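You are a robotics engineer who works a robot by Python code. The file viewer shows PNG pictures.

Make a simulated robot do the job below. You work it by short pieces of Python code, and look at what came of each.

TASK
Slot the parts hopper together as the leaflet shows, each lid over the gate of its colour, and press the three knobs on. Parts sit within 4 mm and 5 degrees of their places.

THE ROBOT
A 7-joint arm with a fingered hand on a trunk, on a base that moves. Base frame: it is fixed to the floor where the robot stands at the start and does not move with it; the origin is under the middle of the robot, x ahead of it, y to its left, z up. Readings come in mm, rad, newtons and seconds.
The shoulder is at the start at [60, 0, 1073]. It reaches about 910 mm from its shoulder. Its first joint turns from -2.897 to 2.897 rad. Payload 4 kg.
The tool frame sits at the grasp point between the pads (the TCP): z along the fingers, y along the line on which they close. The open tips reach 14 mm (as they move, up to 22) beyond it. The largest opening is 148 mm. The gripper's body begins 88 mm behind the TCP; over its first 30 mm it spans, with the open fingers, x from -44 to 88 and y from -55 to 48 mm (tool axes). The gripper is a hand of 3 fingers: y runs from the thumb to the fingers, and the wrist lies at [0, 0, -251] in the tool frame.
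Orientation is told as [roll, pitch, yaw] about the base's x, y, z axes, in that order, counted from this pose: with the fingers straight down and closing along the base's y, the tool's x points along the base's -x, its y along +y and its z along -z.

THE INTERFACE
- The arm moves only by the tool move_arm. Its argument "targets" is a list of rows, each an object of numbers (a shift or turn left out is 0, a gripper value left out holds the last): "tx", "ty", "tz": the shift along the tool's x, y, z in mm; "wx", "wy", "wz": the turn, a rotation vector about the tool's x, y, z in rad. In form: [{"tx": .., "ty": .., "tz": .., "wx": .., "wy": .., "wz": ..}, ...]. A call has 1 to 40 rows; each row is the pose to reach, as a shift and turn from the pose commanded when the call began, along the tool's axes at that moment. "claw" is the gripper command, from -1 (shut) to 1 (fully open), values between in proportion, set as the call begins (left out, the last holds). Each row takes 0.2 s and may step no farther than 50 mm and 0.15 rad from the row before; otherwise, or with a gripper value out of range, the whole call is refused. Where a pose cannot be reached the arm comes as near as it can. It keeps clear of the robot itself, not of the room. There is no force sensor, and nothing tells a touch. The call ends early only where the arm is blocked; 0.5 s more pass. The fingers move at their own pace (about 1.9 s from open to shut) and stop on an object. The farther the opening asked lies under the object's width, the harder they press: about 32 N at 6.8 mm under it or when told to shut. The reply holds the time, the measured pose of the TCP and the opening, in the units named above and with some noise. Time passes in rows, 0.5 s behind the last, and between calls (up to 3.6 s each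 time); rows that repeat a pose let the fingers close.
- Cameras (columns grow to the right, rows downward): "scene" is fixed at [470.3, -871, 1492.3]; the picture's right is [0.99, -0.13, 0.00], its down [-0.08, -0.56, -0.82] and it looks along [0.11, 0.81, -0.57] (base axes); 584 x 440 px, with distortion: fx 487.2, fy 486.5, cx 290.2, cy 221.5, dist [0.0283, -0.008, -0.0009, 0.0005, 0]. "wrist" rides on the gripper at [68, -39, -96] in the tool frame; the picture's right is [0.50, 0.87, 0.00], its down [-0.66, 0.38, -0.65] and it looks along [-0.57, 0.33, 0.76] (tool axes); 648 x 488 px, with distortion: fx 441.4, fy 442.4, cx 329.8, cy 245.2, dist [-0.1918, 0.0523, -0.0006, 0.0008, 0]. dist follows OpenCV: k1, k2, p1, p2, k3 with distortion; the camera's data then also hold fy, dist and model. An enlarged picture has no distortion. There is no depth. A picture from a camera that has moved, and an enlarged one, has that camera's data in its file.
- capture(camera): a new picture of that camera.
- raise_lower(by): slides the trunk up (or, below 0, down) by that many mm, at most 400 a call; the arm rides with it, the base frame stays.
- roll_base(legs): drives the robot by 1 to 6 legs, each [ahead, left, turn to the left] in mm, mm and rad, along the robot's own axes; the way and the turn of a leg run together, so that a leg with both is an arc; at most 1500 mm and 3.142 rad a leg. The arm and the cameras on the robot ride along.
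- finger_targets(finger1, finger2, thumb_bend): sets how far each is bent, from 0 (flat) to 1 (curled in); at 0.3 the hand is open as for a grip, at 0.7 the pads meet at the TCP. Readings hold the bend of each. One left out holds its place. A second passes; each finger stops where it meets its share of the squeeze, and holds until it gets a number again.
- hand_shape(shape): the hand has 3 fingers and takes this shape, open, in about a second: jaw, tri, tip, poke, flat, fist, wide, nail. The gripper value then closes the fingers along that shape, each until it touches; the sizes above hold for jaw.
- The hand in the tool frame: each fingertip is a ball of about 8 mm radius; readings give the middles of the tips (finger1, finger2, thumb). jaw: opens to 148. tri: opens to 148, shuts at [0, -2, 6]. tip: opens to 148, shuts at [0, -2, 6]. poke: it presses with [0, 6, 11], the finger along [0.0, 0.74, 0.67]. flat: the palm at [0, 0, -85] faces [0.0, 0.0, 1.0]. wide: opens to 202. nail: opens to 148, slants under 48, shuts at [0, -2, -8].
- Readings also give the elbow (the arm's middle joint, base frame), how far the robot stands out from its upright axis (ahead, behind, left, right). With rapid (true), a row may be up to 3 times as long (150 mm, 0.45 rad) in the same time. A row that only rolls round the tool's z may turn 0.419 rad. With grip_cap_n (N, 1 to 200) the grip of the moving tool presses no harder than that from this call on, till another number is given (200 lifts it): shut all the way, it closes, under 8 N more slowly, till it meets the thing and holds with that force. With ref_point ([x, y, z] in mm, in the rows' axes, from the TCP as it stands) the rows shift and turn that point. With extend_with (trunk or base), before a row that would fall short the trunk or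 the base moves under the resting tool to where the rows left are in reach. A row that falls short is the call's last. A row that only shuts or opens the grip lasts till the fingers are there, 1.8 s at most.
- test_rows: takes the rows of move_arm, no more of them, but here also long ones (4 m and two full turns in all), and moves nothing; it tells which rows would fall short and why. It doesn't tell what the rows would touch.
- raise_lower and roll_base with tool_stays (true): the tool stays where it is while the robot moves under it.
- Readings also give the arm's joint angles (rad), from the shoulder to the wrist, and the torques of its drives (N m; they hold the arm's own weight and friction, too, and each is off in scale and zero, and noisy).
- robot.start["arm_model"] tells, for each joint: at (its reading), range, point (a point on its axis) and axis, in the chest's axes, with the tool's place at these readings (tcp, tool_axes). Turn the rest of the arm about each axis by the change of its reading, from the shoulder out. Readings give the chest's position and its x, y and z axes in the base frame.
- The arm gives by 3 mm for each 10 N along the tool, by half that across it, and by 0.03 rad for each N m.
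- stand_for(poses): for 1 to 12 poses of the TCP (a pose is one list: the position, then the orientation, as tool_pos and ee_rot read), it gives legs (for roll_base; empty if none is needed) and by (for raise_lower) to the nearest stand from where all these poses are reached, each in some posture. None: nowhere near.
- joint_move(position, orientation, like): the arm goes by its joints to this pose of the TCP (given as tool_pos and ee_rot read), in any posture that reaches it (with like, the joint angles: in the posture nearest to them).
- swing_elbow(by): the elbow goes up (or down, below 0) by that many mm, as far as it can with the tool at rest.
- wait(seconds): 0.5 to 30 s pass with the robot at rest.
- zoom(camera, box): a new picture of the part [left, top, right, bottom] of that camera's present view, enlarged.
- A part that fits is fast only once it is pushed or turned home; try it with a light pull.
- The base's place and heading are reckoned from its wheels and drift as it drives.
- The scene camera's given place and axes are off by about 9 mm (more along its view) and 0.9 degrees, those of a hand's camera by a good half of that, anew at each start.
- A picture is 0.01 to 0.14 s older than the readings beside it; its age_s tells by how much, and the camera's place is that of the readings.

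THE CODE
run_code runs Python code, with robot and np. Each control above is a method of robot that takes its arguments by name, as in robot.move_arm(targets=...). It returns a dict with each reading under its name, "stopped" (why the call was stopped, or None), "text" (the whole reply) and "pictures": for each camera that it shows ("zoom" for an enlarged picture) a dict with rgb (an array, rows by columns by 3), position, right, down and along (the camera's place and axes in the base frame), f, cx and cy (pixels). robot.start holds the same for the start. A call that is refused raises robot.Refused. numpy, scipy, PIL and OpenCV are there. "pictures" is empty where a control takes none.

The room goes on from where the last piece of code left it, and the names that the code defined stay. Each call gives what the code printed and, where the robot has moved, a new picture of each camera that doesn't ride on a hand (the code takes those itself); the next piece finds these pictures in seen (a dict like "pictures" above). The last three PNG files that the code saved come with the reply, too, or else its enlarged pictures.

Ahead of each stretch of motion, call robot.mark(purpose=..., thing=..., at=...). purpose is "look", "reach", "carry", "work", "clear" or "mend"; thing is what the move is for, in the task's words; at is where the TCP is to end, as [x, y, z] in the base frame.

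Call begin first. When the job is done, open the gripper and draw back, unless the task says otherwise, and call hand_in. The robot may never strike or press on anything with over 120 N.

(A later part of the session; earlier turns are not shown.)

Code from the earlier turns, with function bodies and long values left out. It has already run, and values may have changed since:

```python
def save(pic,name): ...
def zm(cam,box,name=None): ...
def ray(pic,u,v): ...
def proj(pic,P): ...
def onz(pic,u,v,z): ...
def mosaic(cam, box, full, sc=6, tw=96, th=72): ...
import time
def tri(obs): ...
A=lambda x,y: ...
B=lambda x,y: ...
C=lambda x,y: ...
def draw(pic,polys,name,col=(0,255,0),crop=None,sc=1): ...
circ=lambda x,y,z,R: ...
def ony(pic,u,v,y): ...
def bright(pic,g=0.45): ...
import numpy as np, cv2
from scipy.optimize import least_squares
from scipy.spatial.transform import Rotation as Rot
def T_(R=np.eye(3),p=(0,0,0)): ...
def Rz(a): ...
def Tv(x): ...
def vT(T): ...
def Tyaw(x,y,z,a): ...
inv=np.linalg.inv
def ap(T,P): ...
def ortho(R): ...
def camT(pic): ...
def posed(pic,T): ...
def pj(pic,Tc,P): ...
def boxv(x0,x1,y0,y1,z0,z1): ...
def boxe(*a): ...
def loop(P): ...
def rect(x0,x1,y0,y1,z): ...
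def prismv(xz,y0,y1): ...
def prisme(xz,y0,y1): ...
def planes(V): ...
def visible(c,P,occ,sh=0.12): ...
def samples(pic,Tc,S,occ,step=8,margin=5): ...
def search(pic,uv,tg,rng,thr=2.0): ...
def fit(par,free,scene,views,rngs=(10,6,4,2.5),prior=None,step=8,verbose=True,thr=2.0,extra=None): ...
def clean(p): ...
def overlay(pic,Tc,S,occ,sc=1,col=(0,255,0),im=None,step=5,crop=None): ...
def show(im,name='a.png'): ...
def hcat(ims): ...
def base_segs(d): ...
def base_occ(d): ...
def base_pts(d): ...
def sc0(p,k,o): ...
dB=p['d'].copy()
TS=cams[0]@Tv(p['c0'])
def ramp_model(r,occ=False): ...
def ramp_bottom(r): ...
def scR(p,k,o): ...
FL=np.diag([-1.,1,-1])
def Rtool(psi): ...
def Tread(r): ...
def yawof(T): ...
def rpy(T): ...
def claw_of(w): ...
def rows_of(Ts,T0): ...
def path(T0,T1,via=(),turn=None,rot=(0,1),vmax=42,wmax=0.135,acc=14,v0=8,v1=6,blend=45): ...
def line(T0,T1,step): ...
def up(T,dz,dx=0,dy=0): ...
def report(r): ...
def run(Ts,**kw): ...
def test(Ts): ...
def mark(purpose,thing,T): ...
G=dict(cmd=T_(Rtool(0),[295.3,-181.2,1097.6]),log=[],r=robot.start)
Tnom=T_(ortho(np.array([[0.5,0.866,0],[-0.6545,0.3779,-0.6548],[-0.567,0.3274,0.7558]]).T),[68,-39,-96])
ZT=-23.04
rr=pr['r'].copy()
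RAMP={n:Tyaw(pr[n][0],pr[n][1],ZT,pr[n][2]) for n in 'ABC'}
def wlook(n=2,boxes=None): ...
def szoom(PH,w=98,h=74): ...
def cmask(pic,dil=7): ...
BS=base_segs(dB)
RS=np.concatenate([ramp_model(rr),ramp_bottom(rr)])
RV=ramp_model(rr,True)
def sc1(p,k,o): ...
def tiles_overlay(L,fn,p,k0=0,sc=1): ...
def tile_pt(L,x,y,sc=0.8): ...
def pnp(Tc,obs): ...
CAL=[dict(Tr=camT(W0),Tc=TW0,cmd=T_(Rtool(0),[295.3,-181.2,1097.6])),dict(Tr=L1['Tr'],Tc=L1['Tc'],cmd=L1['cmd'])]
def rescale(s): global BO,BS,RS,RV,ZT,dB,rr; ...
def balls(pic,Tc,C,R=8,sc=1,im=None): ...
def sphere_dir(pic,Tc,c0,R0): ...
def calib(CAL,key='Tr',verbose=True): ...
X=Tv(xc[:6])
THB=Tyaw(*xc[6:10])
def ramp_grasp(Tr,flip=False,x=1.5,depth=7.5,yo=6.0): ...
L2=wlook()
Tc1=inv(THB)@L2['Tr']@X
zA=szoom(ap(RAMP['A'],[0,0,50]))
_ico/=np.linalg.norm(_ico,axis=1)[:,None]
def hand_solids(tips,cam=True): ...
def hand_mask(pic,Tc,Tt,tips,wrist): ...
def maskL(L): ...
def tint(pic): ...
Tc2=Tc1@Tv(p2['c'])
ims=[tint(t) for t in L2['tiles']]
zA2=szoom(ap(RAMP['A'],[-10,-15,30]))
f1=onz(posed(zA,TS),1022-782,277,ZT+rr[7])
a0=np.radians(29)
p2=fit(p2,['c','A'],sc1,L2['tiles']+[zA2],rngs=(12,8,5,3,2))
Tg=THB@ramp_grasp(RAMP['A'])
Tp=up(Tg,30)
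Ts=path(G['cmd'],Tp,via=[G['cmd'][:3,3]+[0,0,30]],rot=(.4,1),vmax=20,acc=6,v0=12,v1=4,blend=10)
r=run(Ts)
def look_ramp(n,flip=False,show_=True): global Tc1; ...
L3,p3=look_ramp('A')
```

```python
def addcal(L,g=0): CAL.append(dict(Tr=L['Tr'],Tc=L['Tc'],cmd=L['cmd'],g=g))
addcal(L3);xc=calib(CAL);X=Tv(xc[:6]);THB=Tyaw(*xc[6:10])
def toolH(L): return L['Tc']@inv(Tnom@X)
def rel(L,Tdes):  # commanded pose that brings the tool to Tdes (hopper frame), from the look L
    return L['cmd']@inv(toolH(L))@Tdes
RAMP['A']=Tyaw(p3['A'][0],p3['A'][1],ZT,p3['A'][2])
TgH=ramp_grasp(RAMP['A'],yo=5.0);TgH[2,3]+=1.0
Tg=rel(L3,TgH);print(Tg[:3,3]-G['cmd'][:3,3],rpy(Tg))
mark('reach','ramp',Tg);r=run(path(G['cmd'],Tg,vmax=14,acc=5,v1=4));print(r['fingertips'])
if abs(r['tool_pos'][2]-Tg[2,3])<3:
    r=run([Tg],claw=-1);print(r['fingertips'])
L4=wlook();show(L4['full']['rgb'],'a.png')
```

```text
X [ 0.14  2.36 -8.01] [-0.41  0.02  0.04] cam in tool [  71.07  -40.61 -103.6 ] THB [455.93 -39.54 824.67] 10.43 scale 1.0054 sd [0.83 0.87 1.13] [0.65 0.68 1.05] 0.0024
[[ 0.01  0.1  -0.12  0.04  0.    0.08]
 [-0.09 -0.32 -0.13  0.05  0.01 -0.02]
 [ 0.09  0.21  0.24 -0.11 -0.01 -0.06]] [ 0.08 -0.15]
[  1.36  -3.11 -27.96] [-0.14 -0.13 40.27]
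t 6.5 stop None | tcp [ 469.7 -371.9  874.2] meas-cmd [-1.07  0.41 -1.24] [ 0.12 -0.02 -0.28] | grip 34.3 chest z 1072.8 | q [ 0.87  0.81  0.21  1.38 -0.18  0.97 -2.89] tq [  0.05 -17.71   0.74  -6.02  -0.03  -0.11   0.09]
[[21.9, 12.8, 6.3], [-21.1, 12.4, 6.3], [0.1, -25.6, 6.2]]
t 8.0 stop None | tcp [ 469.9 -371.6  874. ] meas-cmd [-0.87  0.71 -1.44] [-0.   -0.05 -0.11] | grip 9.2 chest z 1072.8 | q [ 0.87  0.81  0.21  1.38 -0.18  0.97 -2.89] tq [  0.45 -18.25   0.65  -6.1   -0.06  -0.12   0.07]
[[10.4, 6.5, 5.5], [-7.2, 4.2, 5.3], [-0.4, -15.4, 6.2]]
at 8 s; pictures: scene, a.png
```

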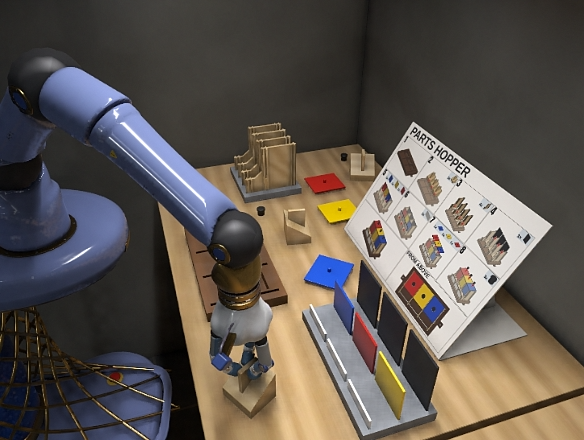

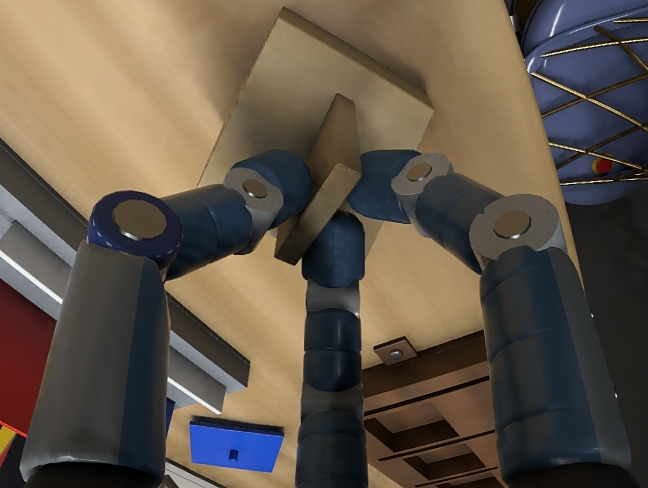

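```python
WORLD={}
def setobj(name,T,segs,solids): WORLD[name]=dict(T=T,S=ap(T,segs) if len(segs) else np.zeros((0,2,3)),O=[planes(ap(T,v)) for v in solids])
def ypr(T): return Rot.from_matrix(T[:3,:3]).as_euler('xyz',degrees=True)
def pp(T): return '%s rpy %s'%(T[:3,3],ypr(T))
def joint_fit(L,T0,segs,solids,use=None,rngs=(10,6,4,2),free_obj=(0,1,2,3,4,5),oprior=None,showit=True,name='a.png',step=8,Tc0=None,thr=2.0):
    """fit wrist camera pose and one object's pose (hopper frame) on the wrist tiles and scene zooms of look L"""
    if Tc0 is None: Tc0=inv(THB)@L['Tr']@X
    use=list(WORLD) if use is None else use
    SS=np.concatenate([WORLD[n]['S'] for n in use]);OO=sum([WORLD[n]['O'] for n in WORLD],[])
    nt=len(L['tiles']);views=L['tiles']+L['sz']
    def sc(p,k,o):
        T=T0@Tv(p['o']);So=ap(T,segs)
        return (Tc0@Tv(p['c']) if k<nt else TS),(np.concatenate([So,SS]) if k<nt else So),(OO+[planes(ap(T,v)) for v in solids] if o else None)
    prior={'c':(0,np.r_[2,2,2,.006,.006,.006])}
    if oprior is not None: prior['o']=(0,np.array(oprior))
    p=fit(dict(c=np.zeros(6),o=np.zeros(6)),['c',('o',list(free_obj))],sc,views,rngs=rngs,prior=prior,step=step,thr=thr)
    L['Tc']=Tc0@Tv(p['c']);L['To']=T0@Tv(p['o']);L['p']=p;L['sc']=sc
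    sd=np.array(p['_sd']['o']);sdc=np.array(p['_sd']['c'])
    no=len(segs);print('obj pts',[int(((o[0]<no)&(abs(o[2])<1)).sum()) for o in p['_obs']],'cam corr',p['c'][:3],np.degrees(p['c'][3:]),'sd',sdc[:3],'| obj',pp(L['To']),'sd',sd[:3],np.degrees(sd[3:]))
    if showit: showL(L,name)
    return L['To']
def showL(L,name='a.png',sc=0.5):
    p=L['p'];nt=len(L['tiles'])
    a=tiles_overlay(L,L['sc'],p,sc=sc)
    show(hcat([a]+[overlay(z,*L['sc'](p,nt+i,1)) for i,z in enumerate(L['sz'])]),name)
def look(PH=(),L=None,wh=(98,74)):
    if L is None: L=wlook()
    maskL(L);Tt=inv(THB)@L['Tr']@inv(Tnom)
    L['sz']=[szoom(P,*wh) for P in PH]
    for z in L['sz']: hand_mask(z,TS,Tt,L['r']['fingertips'],False)
    return L
rescale(xc[10]);xc=calib(CAL,verbose=0);X=Tv(xc[:6]);THB=Tyaw(*xc[6:10])
setobj('base',np.eye(4),BS,base_occ(dB))
L4=look([ap(RAMP['A'],[0,0,35])],L4)
To=joint_fit(L4,RAMP['A']@Tyaw(0,0,0,np.radians(-6)),RS,RV,rngs=(20,12,6,4,2));print(pp(RAMP['A']),'in tool',pp(inv(toolH(L4))@To@T_(FL)))
```

```text
fit: ['92/101 in, med 0.25', '95/112 in, med 0.16', '5/8 in, med 0.59', '250/254 in, med 0.05', '162/172 in, med 0.31']
obj pts [92, 95, 5, 0, 162] cam corr [0.73 1.15 0.09] [-0.03  0.1   0.05] sd [0.22 0.16 0.32] | obj [ -45.3  -334.24  -24.37] rpy [ 0.21 -0.15 29.18] sd [0.16 0.22 0.37] [0.08 0.11 0.06]
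[ -44.93 -334.67  -23.88] rpy [ 0.    0.   30.05] in tool [ 1.95 -4.4  74.28] rpy [-0.33 -0.03  0.6 ]
at 8 s; pictures: a.png
```

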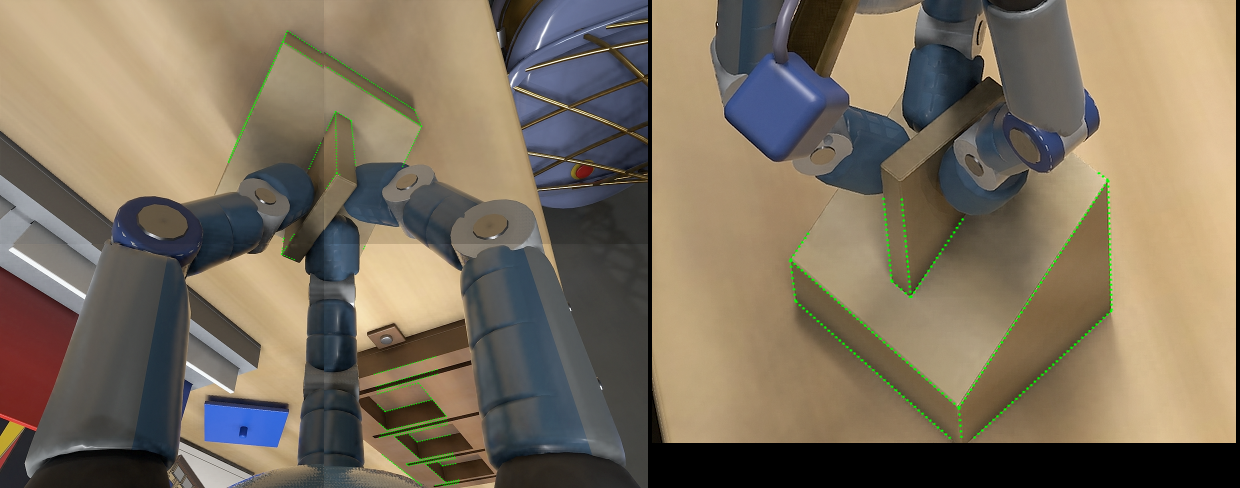

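```python
def pocket(i): return Tyaw((dB[7]+dB[8])/2,(1-i)*dB[6],-dB[10],0)
def cmd_for(L,Tobj): return rel(L,Tobj@inv(L['To'])@toolH(L))
Tpre=cmd_for(L4,up(pocket(2),dB[10]+6));print(Tpre[:3,3],rpy(Tpre))
c=G['cmd'][:3,3];zc_=Tpre[2,3]+25
Ts=path(G['cmd'],Tpre,via=[[c[0],c[1],zc_],[Tpre[0,3],Tpre[1,3],zc_]],rot=(.15,.85),vmax=38,acc=9,v0=5,v1=3,blend=35)
mark('carry','ramp',up(Tpre,-24));r=run(Ts);print(r['fingertips'])
L5=look([ap(pocket(2),[0,0,55])])
Tpred=inv(THB)@L5['Tr']@X@inv(L4['Tc'])@L4['To']
To=joint_fit(L5,Tpred,RS,RV,rngs=(14,8,4,2));print('target',pp(pocket(2)),'in tool',pp(inv(toolH(L5))@To@T_(FL)))
```

```text
[ 494.82 -115.42  905.77] [-0.34  0.02 11.1 ]
t 10.9 stop None | tcp [ 495.  -114.3  905.9] meas-cmd [0.18 1.12 0.13] [-0.16 -0.11 -0.04] | grip 9.2 chest z 1072.8 | q [ 0.4   0.49  0.18  1.85 -0.13  0.81 -1.92] tq [  0.92 -13.94   0.62  -5.9    0.06   0.04   0.03]
[[5.2, 5.6, 3.2], [-5.2, 5.2, 4.9], [0.1, -12.1, 5.2]]
fit: ['300/307 in, med 0.14', '332/372 in, med 0.15', '4/11 in, med 1.08', '68/68 in, med 0.07', '156/161 in, med 0.19']
obj pts [92, 87, 4, 0, 156] cam corr [-0.77  1.27  1.36] [0.2  0.05 0.01] sd [0.12 0.13 0.08] | obj [ 22.29 -85.82   9.25] rpy [0.49 0.62 0.8 ] sd [0.04 0.04 0.08] [0.08 0.08 0.05]
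target [ 22.52 -86.04 -17.92] rpy [0. 0. 0.] in tool [ 2.77 -3.33 71.77] rpy [-0.95  0.56 -0.  ]
at 11 s; pictures: scene, a.png
```

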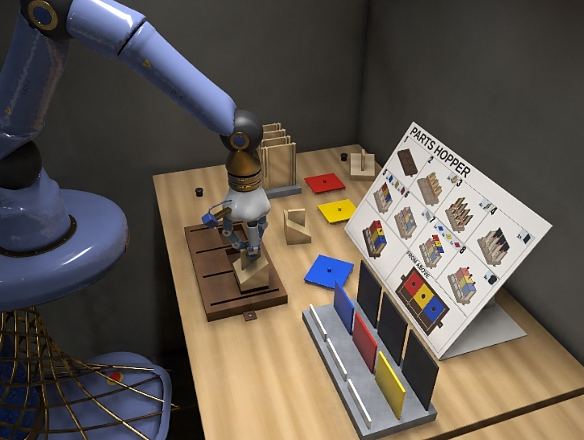

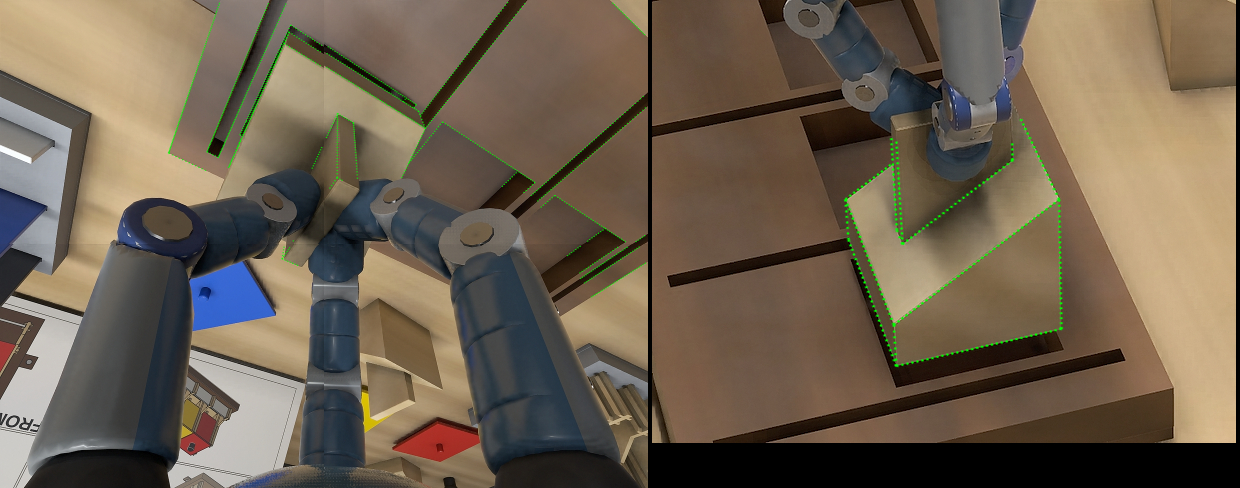

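```python
addcal(L5);xc=calib(CAL);X=Tv(xc[:6]);THB=Tyaw(*xc[6:10])
def relook(Lp,PH,segs,solids,rngs=(8,4,2),**kw):
    L=look(PH)
    Tc0=Lp['Tc']@inv(Lp['Tr'])@L['Tr']
    joint_fit(L,Tc0@inv(Lp['Tc'])@Lp['To'],segs,solids,rngs=rngs,Tc0=Tc0,**kw)
    print('in tool',pp(inv(toolH(L))@L['To']@T_(FL)),'tips',np.array(L['r']['fingertips']).ravel())
    D=L['cmd']@inv(toolH(L))@inv(THB);print('cmd-true at tcp',L['cmd'][:3,3]-(THB@toolH(L))[:3,3],Rot.from_matrix(D[:3,:3]).as_rotvec(degrees=True))
    return L
T=cmd_for(L5,up(pocket(2),dB[10]+2.0));r=run(line(G['cmd'],T,3))
L6=relook(L5,[ap(pocket(2),[0,0,50])],RS,RV,showit=False)
```

```text
X [ 0.18  3.6  -6.6 ] [-0.36  0.1  -0.03] cam in tool [  69.47  -39.64 -103.35] THB [455.75 -39.17 825.41] 10.53 scale 0.9960 sd [0.66 0.71 0.98] [0.62 0.67 0.96] 0.0016
[[ 0.06 -0.69 -0.12 -0.01 -0.01  0.08]
 [-0.06 -0.35 -0.35  0.01  0.   -0.02]
 [ 0.18  0.52  0.16 -0.16 -0.03 -0.06]
 [-0.27  0.52  0.33  0.15  0.04  0.01]] [-0.34 -0.15]
t 11.7 stop None | tcp [ 495.1 -115.2  897.2] meas-cmd [ 0.85 -0.08 -1.31] [0.17 0.17 0.07] | grip 9.2 chest z 1072.8 | q [ 0.39  0.5   0.17  1.86 -0.13  0.78 -1.9 ] tq [  0.26 -14.73   0.3   -5.21  -0.04  -0.04   0.07]
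fit: ['331/338 in, med 0.13', '313/354 in, med 0.14', '4/10 in, med 0.71', '67/67 in, med 0.10', '152/160 in, med 0.17']
obj pts [90, 83, 4, 0, 152] cam corr [-0.15 -1.14 -1.81] [-0.15  0.11  0.  ] sd [0.13 0.14 0.09] | obj [ 22.49 -85.95   1.57] rpy [ 0.46  0.2  -0.06] sd [0.04 0.04 0.08] [0.08 0.09 0.05]
in tool [ 1.36 -2.25 72.11] rpy [-1.    0.59 -0.1 ] tips [  5.2   5.6   3.2  -5.2   5.2   4.9   0.1 -12.1   5.2]
cmd-true at tcp [ 0.35  1.41 -0.55] [-0.25 -0.26 -0.07]
at 12 s; pictures: scene, 125_zoom.png, 126_zoom.png, 127_zoom.png
```

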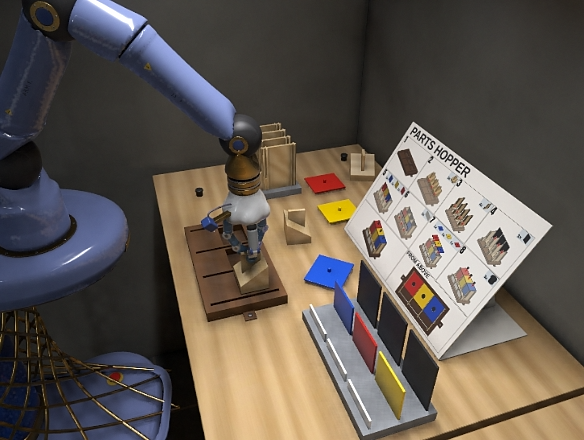

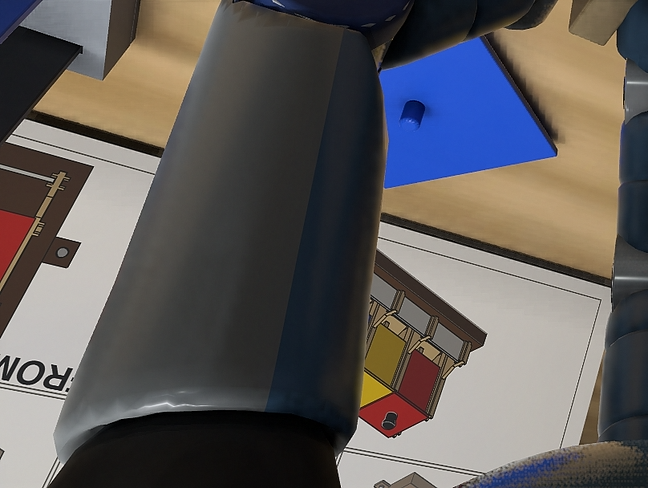

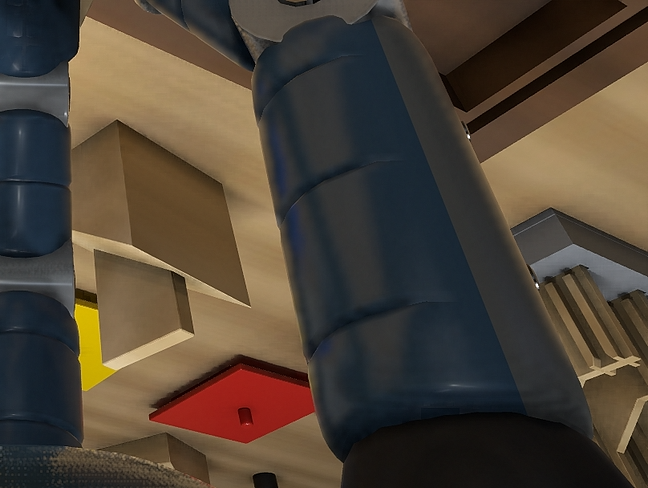

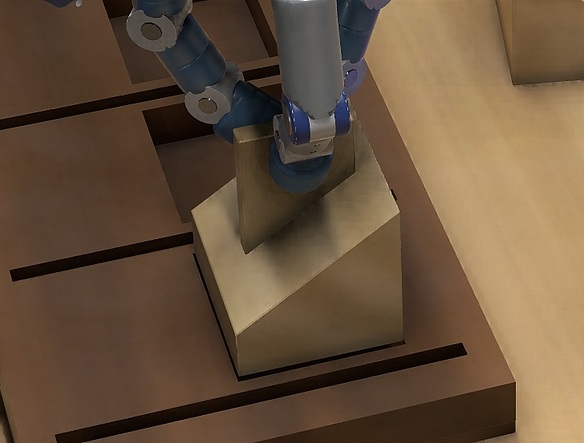

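```python
def tiny(): show(np.zeros((4,4,3),np.uint8),'z.png')
addcal(L6)
T=cmd_for(L6,up(pocket(2),-1.0));mark('carry','ramp',T)
T1=up(G['cmd'],-4)
r=run(line(G['cmd'],T1,2)+line(T1,T,4.5))
L7=relook(L6,[ap(pocket(2),[0,0,40])],ramp_model(rr),RV)
```

```text
t 13.2 stop None | tcp [ 493.6 -114.8  880.5] meas-cmd [-0.43 -0.03  2.5 ] [-0.02 -0.06 -0.  ] | grip 9.5 chest z 1073.0 | q [ 0.38  0.53  0.16  1.89 -0.14  0.71 -1.89] tq [  0.56 -12.28   0.6   -3.18   0.12   0.28   0.05]
fit: ['298/300 in, med 0.15', '292/304 in, med 0.14', '1/10 in, med 1.68', '83/83 in, med 0.04', '107/114 in, med 0.19']
obj pts [53, 73, 1, 0, 107] cam corr [-0.07  1.25  0.86] [-0.11 -0.14  0.03] sd [0.11 0.12 0.07] | obj [ 22.18 -86.09 -17.68] rpy [ 0.27 -0.1  -0.2 ] sd [0.08 0.06 0.09] [0.1  0.14 0.07]
in tool [ 1.22 -1.29 72.39] rpy [-1.46  0.77  0.03] tips [  5.2   5.6   3.2  -5.2   5.2   4.9   0.1 -12.1   5.2]
cmd-true at tcp [ 1.12  2.21 -2.1 ] [-0.1   0.05 -0.  ]
at 13 s; pictures: scene, a.png
```

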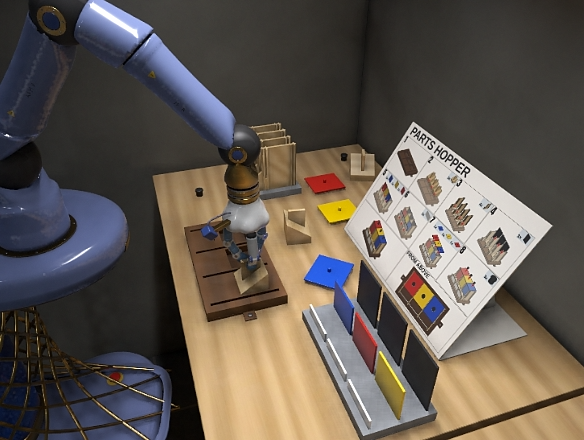

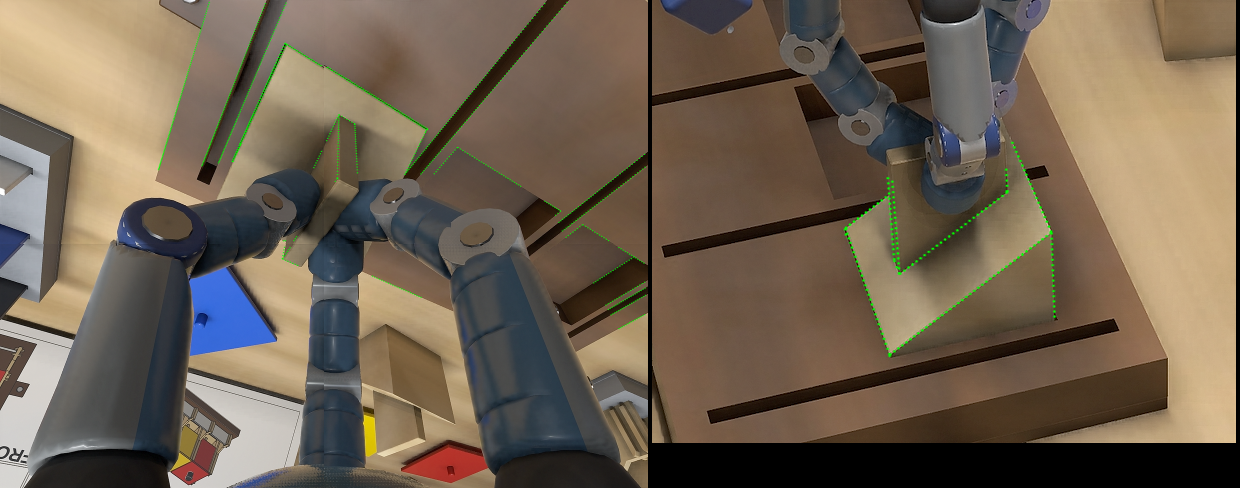

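```python
setobj('rampA',pocket(2),ramp_model(rr),RV)
def scene_fit(T0,segs,solids,PH,free=(0,1,5),rngs=(10,5,3,2),wh=(98,74),name=None):
    zs=[szoom(P,*wh) for P in PH];OO=sum([WORLD[n]['O'] for n in WORLD],[])
    Tt=inv(THB)@Tread(G['r'])
    for z in zs: hand_mask(z,TS,Tt,G['r']['fingertips'],False)
    def sc(p,k,o):
        T=T0@Tv(p['o']);return TS,ap(T,segs),(OO+[planes(ap(T,v)) for v in solids] if o else None)
    p=fit(dict(o=np.zeros(6)),[('o',list(free))],sc,zs,rngs=rngs);T=T0@Tv(p['o']);print('scene fit',pp(T),'moved',p['o'][:3])
    if name: show(hcat([overlay(z,*sc(p,i,1)) for i,z in enumerate(zs)]),name)
    return T
RAMP['B']=scene_fit(RAMP['B'],RS,RV,[ap(RAMP['B'],[0,0,35])])
Tg=THB@ramp_grasp(RAMP['B'],flip=True,yo=4.5,depth=7);Tp=up(Tg,32);print(Tg[:3,3],rpy(Tg))
c=G['cmd'][:3,3]
Ts=path(G['cmd'],Tp,via=[c+[0,0,60],Tp[:3,3]+[0,0,35]],rot=(.2,.9),v1=4,blend=35)
mark('clear','ramp',up(G['cmd'],40));r=run([G['cmd']]+Ts[:3],claw=claw_of(34)) if False else run([G['cmd']],claw=claw_of(34))
print(r['fingertips'])
mark('reach','ramp',Tg);r=run(Ts)
L8=look([ap(RAMP['B'],[0,0,35])]);joint_fit(L8,RAMP['B'],RS,RV,free_obj=(0,1,5))
```

```text
fit: ['168/171 in, med 0.18']
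scene fit [175.6   62.04 -23.88] rpy [  0.     0.   169.16] moved [-0.02  0.03  0.  ]
[615.59  58.41 874.37] [ 0.    0.   -0.31]
t 14.6 stop None | tcp [ 492.8 -115.7  877.3] meas-cmd [-1.23 -0.93 -0.7 ] [-0.03 -0.    0.11] | grip 33.8 chest z 1072.8 | q [ 0.38  0.53  0.16  1.89 -0.15  0.71 -1.88] tq [  0.43 -14.5    0.41  -5.13  -0.02  -0.01   0.02]
[[20.9, 12.1, 6.7], [-20.6, 12.2, 5.3], [-0.1, -25.7, 6.0]]
t 16.8 stop None | tcp [614.4  58.6 905.1] meas-cmd [-1.19  0.19 -1.27] [-0.17  0.06  0.14] | grip 33.8 chest z 1072.8 | q [ 0.    0.78  0.18  1.33 -0.15  1.05 -1.37] tq [  0.75 -18.47   0.78  -5.96   0.02  -0.07   0.01]
fit: ['109/123 in, med 0.33', '104/106 in, med 0.13', '0/0 in, med 0.00', '0/0 in, med 0.00', '143/159 in, med 0.26']
obj pts [109, 104, 0, 0, 143] cam corr [-0.59 -0.96 -1.69] [-0.1   0.09  0.05] sd [0.28 0.17 0.27] | obj [175.57  61.99 -23.88] rpy [  0.     0.   169.19] sd [0.05 0.11 0.  ] []
at 17 s; pictures: scene, a.png
```

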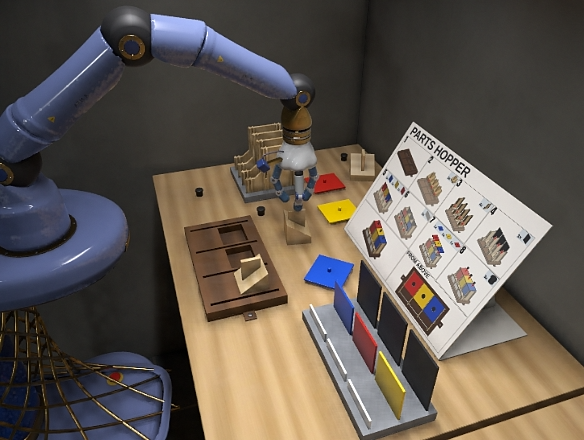

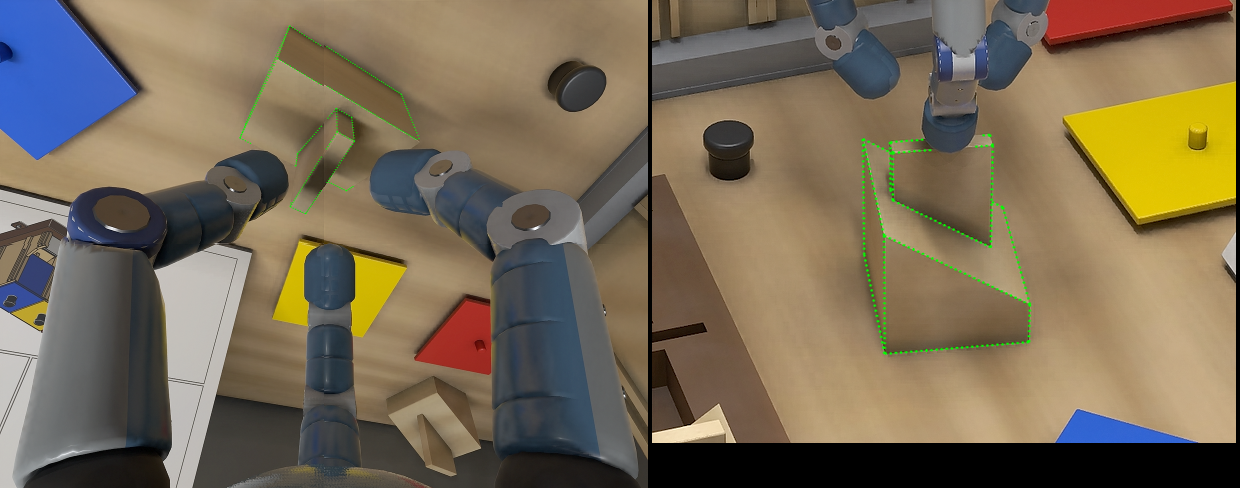

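```python
addcal(L8);xc=calib(CAL,verbose=0);X=Tv(xc[:6]);THB=Tyaw(*xc[6:10])
def level(T):  # keep only yaw
    return T_(Rtool(yawof(T)),T[:3,3])
Tg=level(rel(L8,ramp_grasp(L8['To'],flip=True,yo=3.5,depth=7)));print(Tg[:3,3]-G['cmd'][:3,3])
r=run(path(G['cmd'],Tg,vmax=14,acc=5,v1=4))
assert abs(r['tool_pos'][2]-Tg[2,3])<3.5
mark('reach','ramp',Tg);r=run([Tg],claw=-1);print(r['fingertips'])
inhand=inv(inv(THB)@Tg)@L8['To'];inhand[2,3]-=2
Tpre=THB@up(pocket(1),dB[10]+7)@inv(inhand);print(Tpre[:3,3],rpy(Tpre))
c=G['cmd'][:3,3];zc_=Tpre[2,3]+45
Ts=path(G['cmd'],Tpre,via=[[c[0],c[1],zc_],[Tpre[0,3],Tpre[1,3],zc_]],turn=np.radians(-169.1),rot=(.08,.86),vmax=38,wmax=.145,acc=9,v0=5,v1=3,blend=35);test(Ts)
mark('carry','ramp',up(Tpre,-25));r=run(Ts);print(r['fingertips'])
L9=look([ap(pocket(1),[0,0,55])])
joint_fit(L9,inv(THB)@G['cmd']@inhand,RS,RV,rngs=(20,14,8,4,2));print('target',pp(pocket(1)),'in tool',pp(inv(toolH(L9))@L9['To']@T_(FL)))
```

```text
[  0.81  -0.31 -32.45]
t 17.9 stop None | tcp [616.   59.1 872.4] meas-cmd [-0.4   1.   -1.52] [-0.17  0.06  0.15] | grip 33.8 chest z 1072.8 | q [ 0.    0.83  0.17  1.35 -0.16  0.98 -1.36] tq [  0.53 -18.73   0.62  -5.75  -0.04  -0.05   0.08]
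t 19.4 stop None | tcp [615.8  59.2 872.5] meas-cmd [-0.6   1.1  -1.42] [-0.17  0.06  0.15] | grip 11.0 chest z 1072.8 | q [ 0.    0.83  0.17  1.35 -0.16  0.98 -1.36] tq [  0.54 -18.32   0.53  -6.14  -0.02  -0.05   0.04]
[[8.1, 6.0, 6.0], [-11.7, 7.2, 5.2], [0.3, -15.2, 6.3]]
[478.9  -39.28 902.8 ] [   0.      0.   -169.52]
26 rows: every row is in reach
fingertips at the last pose, as now bent (base frame): [[488.0, -44.0, 896.0], [468.0, -48.0, 897.0], [476.0, -25.0, 896.0]]
t 25.1 stop None | tcp [478.8 -39.2 901.7] meas-cmd [-0.1   0.08 -1.1 ] [-0.07  0.05 -0.08] | grip 10.7 chest z 1072.7 | q [-0.3   0.47 -0.48  1.96  0.3   0.78  1.04] tq [  0.22 -13.43  -1.83  -5.14  -0.01  -0.1    0.07]
[[3.8, 6.7, 4.3], [-5.1, 5.7, 2.9], [0.5, -12.5, 4.8]]
fit: ['458/502 in, med 0.16', '292/381 in, med 0.15', '22/23 in, med 0.09', '29/29 in, med 0.05', '71/120 in, med 0.78']
obj pts [57, 71, 10, 0, 71] cam corr [-1.19  0.78  1.51] [-0.06  0.04 -0.05] sd [0.08 0.12 0.04] | obj [18.68  0.68  6.41] rpy [ 2.07  0.74 -0.53] sd [0.05 0.07 0.12] [0.07 0.06 0.07]
target [ 22.52   0.   -17.92] rpy [0. 0. 0.] in tool [-2.35 -5.57 71.07] rpy [  -2.1     0.6  -179.69]
at 25 s; pictures: scene, a.png
```

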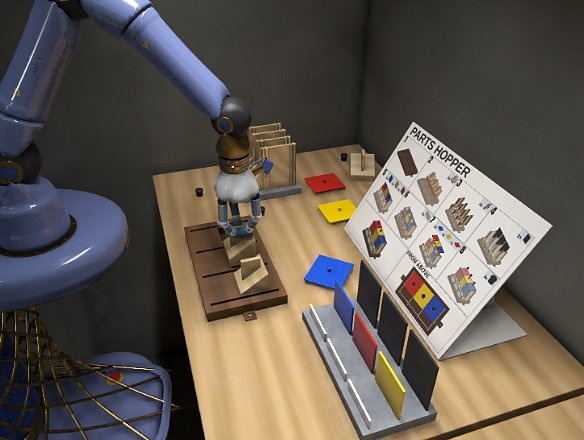

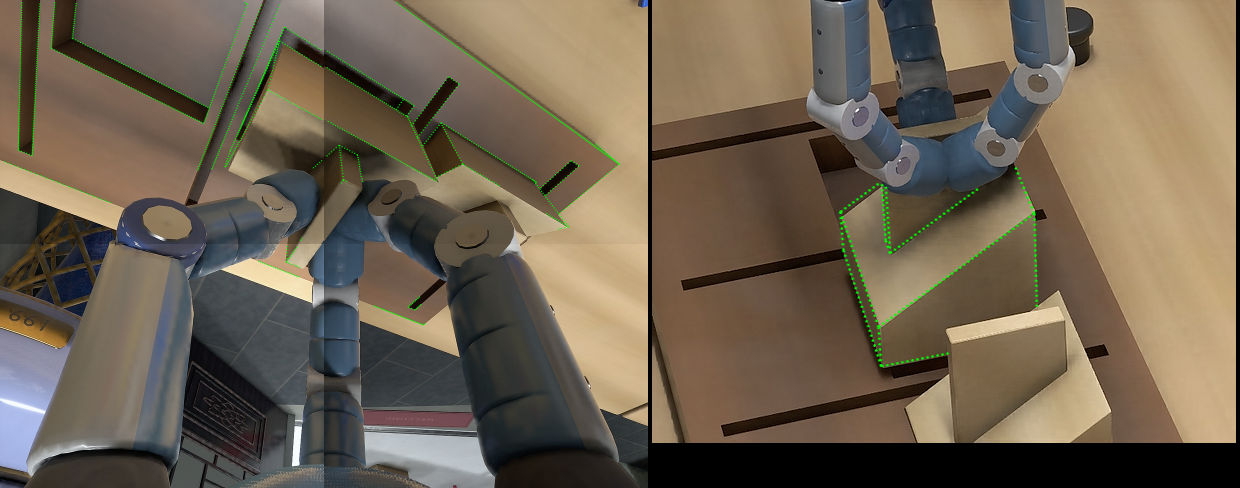

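```python
L=L9
show(hcat([overlay(L['sz'][0],*L['sc'](L['p'],4,1),sc=2.5,crop=(160,140,420,390),step=9),overlay(L['tiles'][0],*L['sc'](L['p'],0,1),crop=(350,0,648,488),sc=1.3,step=9),overlay(L['tiles'][1],*L['sc'](L['p'],1,1),crop=(0,0,350,488),sc=1.3,step=9)]),'a.png')
print([t['age_s'] for t in L['tiles']+L['sz']])
for k in (0,1,4):
    I,m,e=L['p']['_obs'][k]
    print(k,[(int(i),int((I==i).sum()),round(float(np.median(e[I==i])),1)) for i in np.unique(I) if i<len(RS)])
```

```text
[0.052, 0.052, 0.052, 0.052, 0.031]
0 [(3, 10, 0.3), (4, 15, 0.2), (6, 13, -0.1), (12, 1, -2.1), (14, 2, -0.1), (21, 10, -0.3), (22, 26, -0.4)]
1 [(0, 6, 1.6), (6, 34, 0.1), (9, 6, -0.4), (12, 3, -0.8), (13, 7, -0.5), (14, 1, -2.0), (17, 4, -1.1), (18, 1, 0.0), (21, 25, 0.3)]
4 [(0, 11, -0.9), (1, 23, 0.3), (2, 4, 0.5), (4, 1, 2.3), (5, 2, 0.4), (6, 6, -0.9), (7, 14, 0.3), (8, 10, -1.2), (11, 7, 0.6), (15, 7, 0.3), (16, 1, 0.5), (20, 8, -2.2), (23, 14, -0.2)]
at 25 s; pictures: a.png
```

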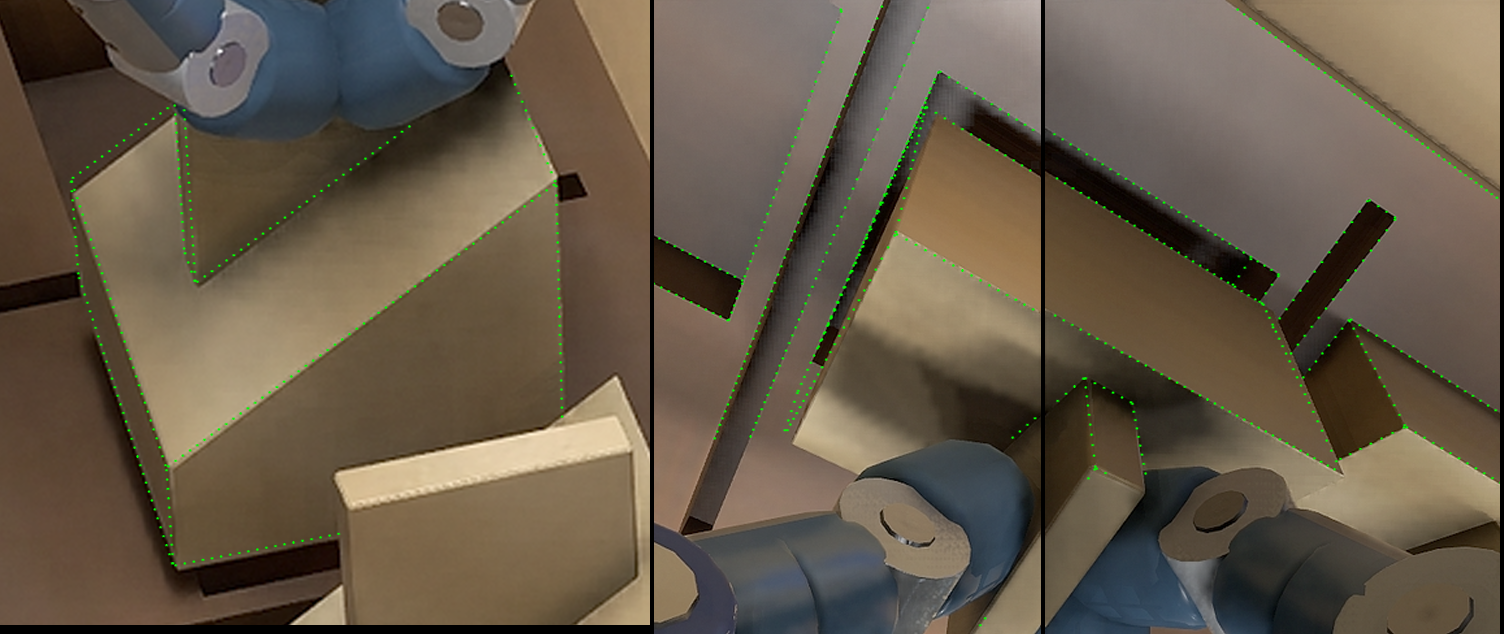

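```python
_joint_fit=joint_fit
rng_=np.random.default_rng(0)
def joint_fit(L,T0,segs,solids,tries=10,spread=(1.2,1.2,1.5,.02,.02,.02),rngs=(14,8,4,2),Tc0=None,free_obj=(0,1,2,3,4,5),use=None,thr=2.0,oprior=None,**kw):
    Tc_=inv(THB)@L['Tr']@X if Tc0 is None else Tc0
    use_=list(WORLD) if use is None else use
    SS=np.concatenate([WORLD[n]['S'] for n in use_]);OO=sum([WORLD[n]['O'] for n in WORLD],[])
    nt=len(L['tiles']);O2=OO+[planes(ap(T0,v)) for v in solids]
    pc=fit(dict(c=np.zeros(6)),['c'],lambda p,k,o:(Tc_@Tv(p['c']),SS,O2),L['tiles'],rngs=(10,6,3),prior={'c':(0,np.r_[1.5,1.5,1.5,.004,.004,.004])},verbose=False,step=12)
    Tc=Tc_@Tv(pc['c']);views=L['tiles']+L['sz']
    res=[];fo=list(free_obj)
    for i in range(tries):
        x=np.zeros(6)
        if i: x[fo]=(rng_.normal(size=6)*np.array(spread))[fo]
        base=T0 if not res or i%2 else max(res,key=lambda a:a[0])[1]
        if base is not T0: x*=0.6
        Ti=base@Tv(x)
        def sc(p,k,o):
            T=Ti@Tv(p['o']);return (Tc if k<nt else TS),ap(T,segs),(OO+[planes(ap(T,v)) for v in solids] if o else None)
        try: p=fit(dict(o=np.zeros(6)),[('o',fo)],sc,views,rngs=rngs,verbose=False,step=12,thr=thr,prior=None if oprior is None else {'o':(0,np.array(oprior))})
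        except Exception as e: continue
        res.append((sum(np.exp(-0.5*(o[2]/0.8)**2).sum() for o in p['_obs']),Ti@Tv(p['o'])))
    print('scores',sorted([int(a[0]) for a in res])[::-1])
    return _joint_fit(L,max(res,key=lambda a:a[0])[1],segs,solids,rngs=(4,2.5),Tc0=Tc,free_obj=free_obj,use=use,thr=thr,oprior=oprior,**kw)
t0=time.time()
joint_fit(L9,inv(THB)@G['cmd']@inhand,RS,RV);print('in tool',pp(inv(toolH(L9))@L9['To']@T_(FL)),time.time()-t0)
```

```text
scores [131, 131, 129, 129, 129, 129, 114, 107, 106, 84]
fit: ['456/502 in, med 0.15', '290/381 in, med 0.16', '22/23 in, med 0.09', '29/29 in, med 0.05', '66/120 in, med 0.88']
obj pts [55, 70, 10, 0, 66] cam corr [ 0.02 -0.01  0.  ] [-0. -0. -0.] sd [0.08 0.12 0.04] | obj [18.67  0.67  6.39] rpy [ 2.07  0.74 -0.53] sd [0.05 0.07 0.12] [0.07 0.06 0.07]
in tool [-2.35 -5.56 71.09] rpy [  -2.1     0.59 -179.69] 5.221311330795288
at 25 s; pictures: a.png
```

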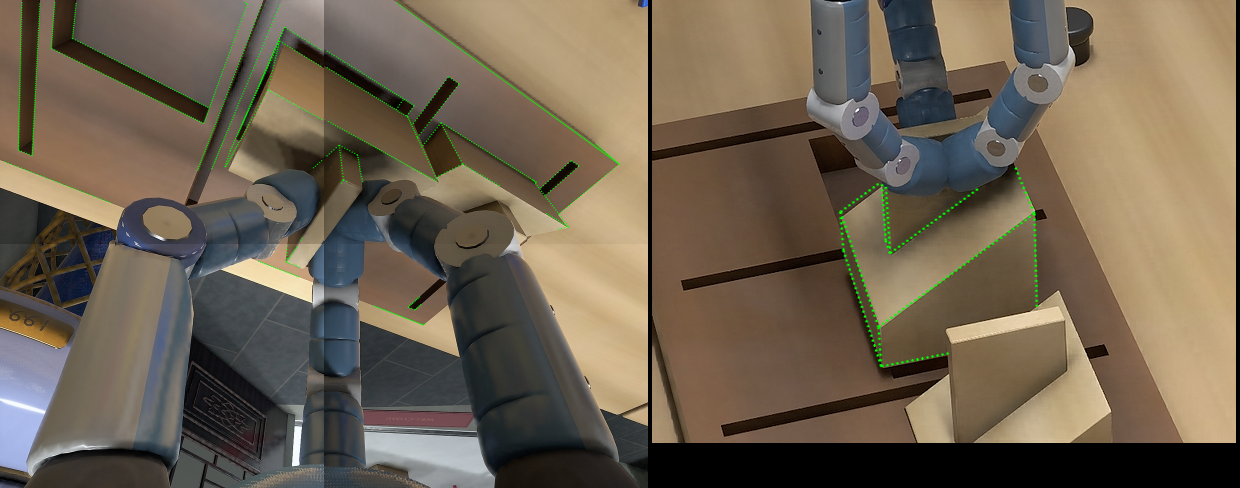

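```python
Lh,Wh,h0,h1=rr[0]/2,rr[1]/2,rr[2],rr[3]
sz=L9['sz'][0];t0_,t1_=L9['tiles'][:2]
ob=[(sz,TS,(160+75/2.5,140+192/2.5),(-Lh,Wh,h0)),(sz,TS,(160+171/2.5,140+466/2.5),(-Lh,-Wh,h0)),(sz,TS,(160+176/2.5,140+572/2.5),(-Lh,-Wh,0)),(sz,TS,(160+555/2.5,140+176/2.5),(Lh,-Wh,h1)),
(t0_,L9['Tc'],(350+(792-654)/1.3,442/1.3),(-Lh,Wh,h0)),(t0_,L9['Tc'],(350+(896-654)/1.3,232/1.3),(Lh,Wh,h1)),(t0_,L9['Tc'],(350+(933-654)/1.3,118/1.3),(Lh,Wh,0)),(t1_,L9['Tc'],((1342-1045)/1.3,476/1.3),(Lh,-Wh,h1)),(t1_,L9['Tc'],((1271-1045)/1.3,318/1.3),(Lh,-Wh,0))]
s=least_squares(lambda x:np.concatenate([pj(a,b,ap(L9['To']@Tv(x),P))-uv for a,b,uv,P in ob]),np.zeros(6));print(s.fun.reshape(-1,2).ravel(),pp(L9['To']@Tv(s.x)))
_joint_fit(L9,L9['To']@Tv(s.x),RS,RV,rngs=(4,2.5),Tc0=L9['Tc'],showit=False)
L=L9
show(hcat([overlay(L['sz'][0],*L['sc'](L['p'],4,1),sc=2,crop=(160,140,420,390),step=9),overlay(L['tiles'][0],*L['sc'](L['p'],0,1),crop=(350,0,648,488),sc=1,step=9),overlay(L['tiles'][1],*L['sc'](L['p'],1,1),crop=(0,0,350,488),sc=1,step=9)]),'a.png')
```

```text
[-2.71  0.62 -2.28  0.59 -1.47 -1.09 -0.2   0.24 -0.94  2.1  -0.71 -0.58  2.87 -1.19  0.81  0.6   0.66 -3.28] [18.   -1.84  6.23] rpy [-0.26  1.16 -0.18]
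fit: ['489/500 in, med 0.14', '314/384 in, med 0.14', '20/23 in, med 0.06', '29/29 in, med 0.04', '113/122 in, med 0.12']
obj pts [86, 95, 8, 0, 113] cam corr [-0.01  0.03  0.  ] [0.01 0.   0.  ] sd [0.07 0.11 0.04] | obj [18.58 -1.59  6.14] rpy [ 0.01  0.8  -0.16] sd [0.04 0.04 0.07] [0.05 0.05 0.05]
at 25 s; pictures: a.png
```

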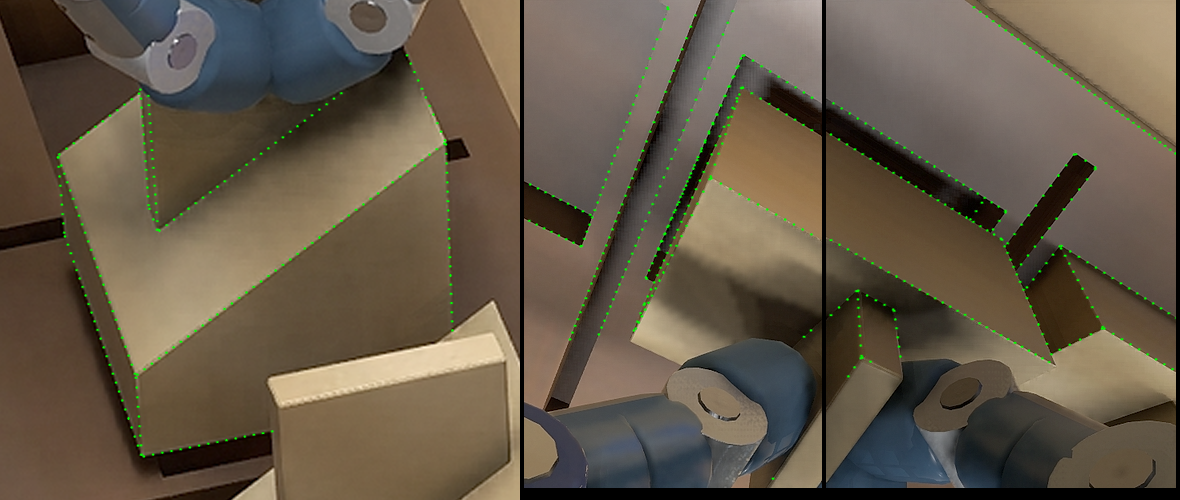

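```python
def joint_fit(L,T0,segs,solids,tries=24,spread=(1.5,1.5,1.5,.015,.015,.015),rngs=None,Tc0=None,free_obj=(0,1,2,3,4,5),use=None,thr=2.0,oprior=None,fixcam=False,**kw):
    Tc_=inv(THB)@L['Tr']@X if Tc0 is None else Tc0
    use_=list(WORLD) if use is None else use
    SS=np.concatenate([WORLD[n]['S'] for n in use_]);OO=sum([WORLD[n]['O'] for n in WORLD],[])
    nt=len(L['tiles']);O2=OO+[planes(ap(T0,v)) for v in solids];best=None
    for i in range(1 if fixcam else 6):
        x=np.r_[rng_.normal(size=3)*1.0,np.zeros(3)]*(i>0)
        pc=fit(dict(c=x),['c'],lambda p,k,o:(Tc_@Tv(p['c']),SS,O2),L['tiles'],rngs=((10,6,3),(6,3))[i%2],prior={'c':(0,np.r_[1.5,1.5,1.5,.004,.004,.004])},verbose=False,step=14)
        s=sum(np.exp(-0.5*(o[2]/0.8)**2).sum() for o in pc['_obs'])
        if best is None or s>best[0]: best=(s,pc['c'])
    Tc=Tc_ if fixcam else Tc_@Tv(best[1]);views=L['tiles']+L['sz']
    res=[];fo=list(free_obj);pri=None if oprior is None else {'o':(0,np.array(oprior))}
    for i in range(tries):
        x=np.zeros(6)
        if i>2: x[fo]=(rng_.normal(size=6)*np.array(spread))[fo]
        base=T0 if i<tries*.55 else max(res,key=lambda a:a[0])[1]
        if base is not T0: x*=0.6
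        Ti=base@Tv(x)
        def sc(p,k,o):
            T=Ti@Tv(p['o']);return (Tc if k<nt else TS),ap(T,segs),(OO+[planes(ap(T,v)) for v in solids] if o else None)
        p=dict(o=np.zeros(6))
        try:
            if i%3==1 and L['sz']: p=clean(fit(p,[('o',fo)],lambda p,k,o:sc(p,k+nt,o),L['sz'],rngs=(12,6,3),verbose=False,step=12,thr=thr,prior={'o':(0,np.array(spread))}))
            p=fit(p,[('o',fo)],sc,views,rngs=((14,8,4,2),(6,3,2),(7,4,2))[i%3],verbose=False,step=12,thr=thr,prior=pri)
        except Exception as e: continue
        res.append((sum(np.exp(-0.5*(o[2]/0.8)**2).sum() for o in p['_obs']),Ti@Tv(p['o'])))
    print('cam vs pred',vT(inv(Tc_)@Tc)[:3],'scores',sorted([int(a[0]) for a in res])[::-1][:12])
    return _joint_fit(L,max(res,key=lambda a:a[0])[1],segs,solids,rngs=(4,2.5),Tc0=Tc,free_obj=free_obj,use=use,thr=thr,oprior=oprior,**kw)
joint_fit(L9,inv(THB)@G['cmd']@inhand,RS,RV,showit=False)
addcal(L9);xc=calib(CAL);X=Tv(xc[:6]);THB=Tyaw(*xc[6:10]);xx=calib(CAL,'cmd')
T=cmd_for(L9,up(pocket(1),dB[10]+2.2));r=run(line(G['cmd'],T,3))
L10=relook(L9,[ap(pocket(1),[0,0,50])],RS,RV,showit=False,tries=9);tiny()
```

```text
cam vs pred [-1.21  0.79  1.51] scores [194, 194, 194, 194, 193, 193, 193, 193, 193, 193, 188, 166]
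fit: ['489/500 in, med 0.14', '316/384 in, med 0.14', '21/23 in, med 0.07', '29/29 in, med 0.04', '113/122 in, med 0.12']
obj pts [86, 96, 9, 0, 113] cam corr [0.01 0.02 0.  ] [ 0.01 -0.   -0.  ] sd [0.07 0.11 0.04] | obj [18.58 -1.59  6.13] rpy [ 0.01  0.8  -0.16] sd [0.04 0.04 0.07] [0.05 0.05 0.05]
X [-0.74  3.03 -7.01] [-0.38  0.14 -0.03] cam in tool [  69.62  -40.79 -103.28] THB [456.49 -39.21 824.64] 10.53 scale 0.9991 sd [0.25 0.54 0.62] [0.22 0.22 0.85] 0.0009
[[-0.11 -0.45 -0.38  0.03 -0.04 -0.02]
 [ 0.01  0.22  0.08 -0.13 -0.07 -0.06]
 [-0.12  1.13  1.05  0.17 -0.01  0.  ]
 [-0.31  0.05 -0.74  0.02  0.1   0.01]
 [-0.06 -0.61 -0.22 -0.07  0.05  0.05]
 [-0.19 -0.2   0.45 -0.04  0.04 -0.03]] [-1.49 -0.06]
X [-0.21  2.86 -7.1 ] [-0.35  0.16  0.02] cam in tool [  70.05  -40.43 -103.24] THB [456.23 -38.55 824.86] 10.46 scale 0.9993 sd [0.25 0.54 0.62] [0.22 0.22 0.85] 0.0009
[[-0.14 -0.68 -0.   -0.08  0.08  0.09]
 [ 0.2   0.05  0.17 -0.01  0.16 -0.05]
 [ 0.37  0.69  0.01  0.04 -0.09 -0.16]
 [-0.84  0.42  0.31  0.03  0.21  0.18]
 [ 0.04 -0.36 -0.61  0.14 -0.09 -0.12]
 [-0.15 -0.31  0.47 -0.16 -0.2   0.08]] [-0.96 -0.14]
t 25.7 stop None | tcp [480.3 -37.5 898.5] meas-cmd [-1.22 -0.35 -0.42] [0.1  0.13 0.33] | grip 10.7 chest z 1072.7 | q [-0.29  0.47 -0.47  1.97  0.32  0.76  1.02] tq [  0.27 -12.51  -1.54  -5.57   0.12  -0.09   0.04]
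cam vs pred [ 0.95  0.54 -1.98] scores [185, 185, 184, 184, 184, 182, 182, 178, 178]
fit: ['460/478 in, med 0.15', '293/341 in, med 0.12', '24/27 in, med 0.07', '36/36 in, med 0.06', '110/115 in, med 0.15']
obj pts [81, 93, 9, 0, 110] cam corr [ 0.05 -0.01  0.  ] [-0.   -0.01 -0.  ] sd [0.07 0.11 0.04] | obj [22.09  0.47  2.16] rpy [ 0.14 -0.07  0.4 ] sd [0.04 0.05 0.07] [0.05 0.06 0.05]
in tool [-3.39 -3.24 71.52] rpy [  0.01   0.67 179.93] tips [  3.8   6.7   4.3  -5.1   5.7   2.9   0.5 -12.5   4.8]
cmd-true at tcp [0.32 0.46 0.57] [-0.14 -0.09 -0.22]
at 26 s; pictures: scene
```

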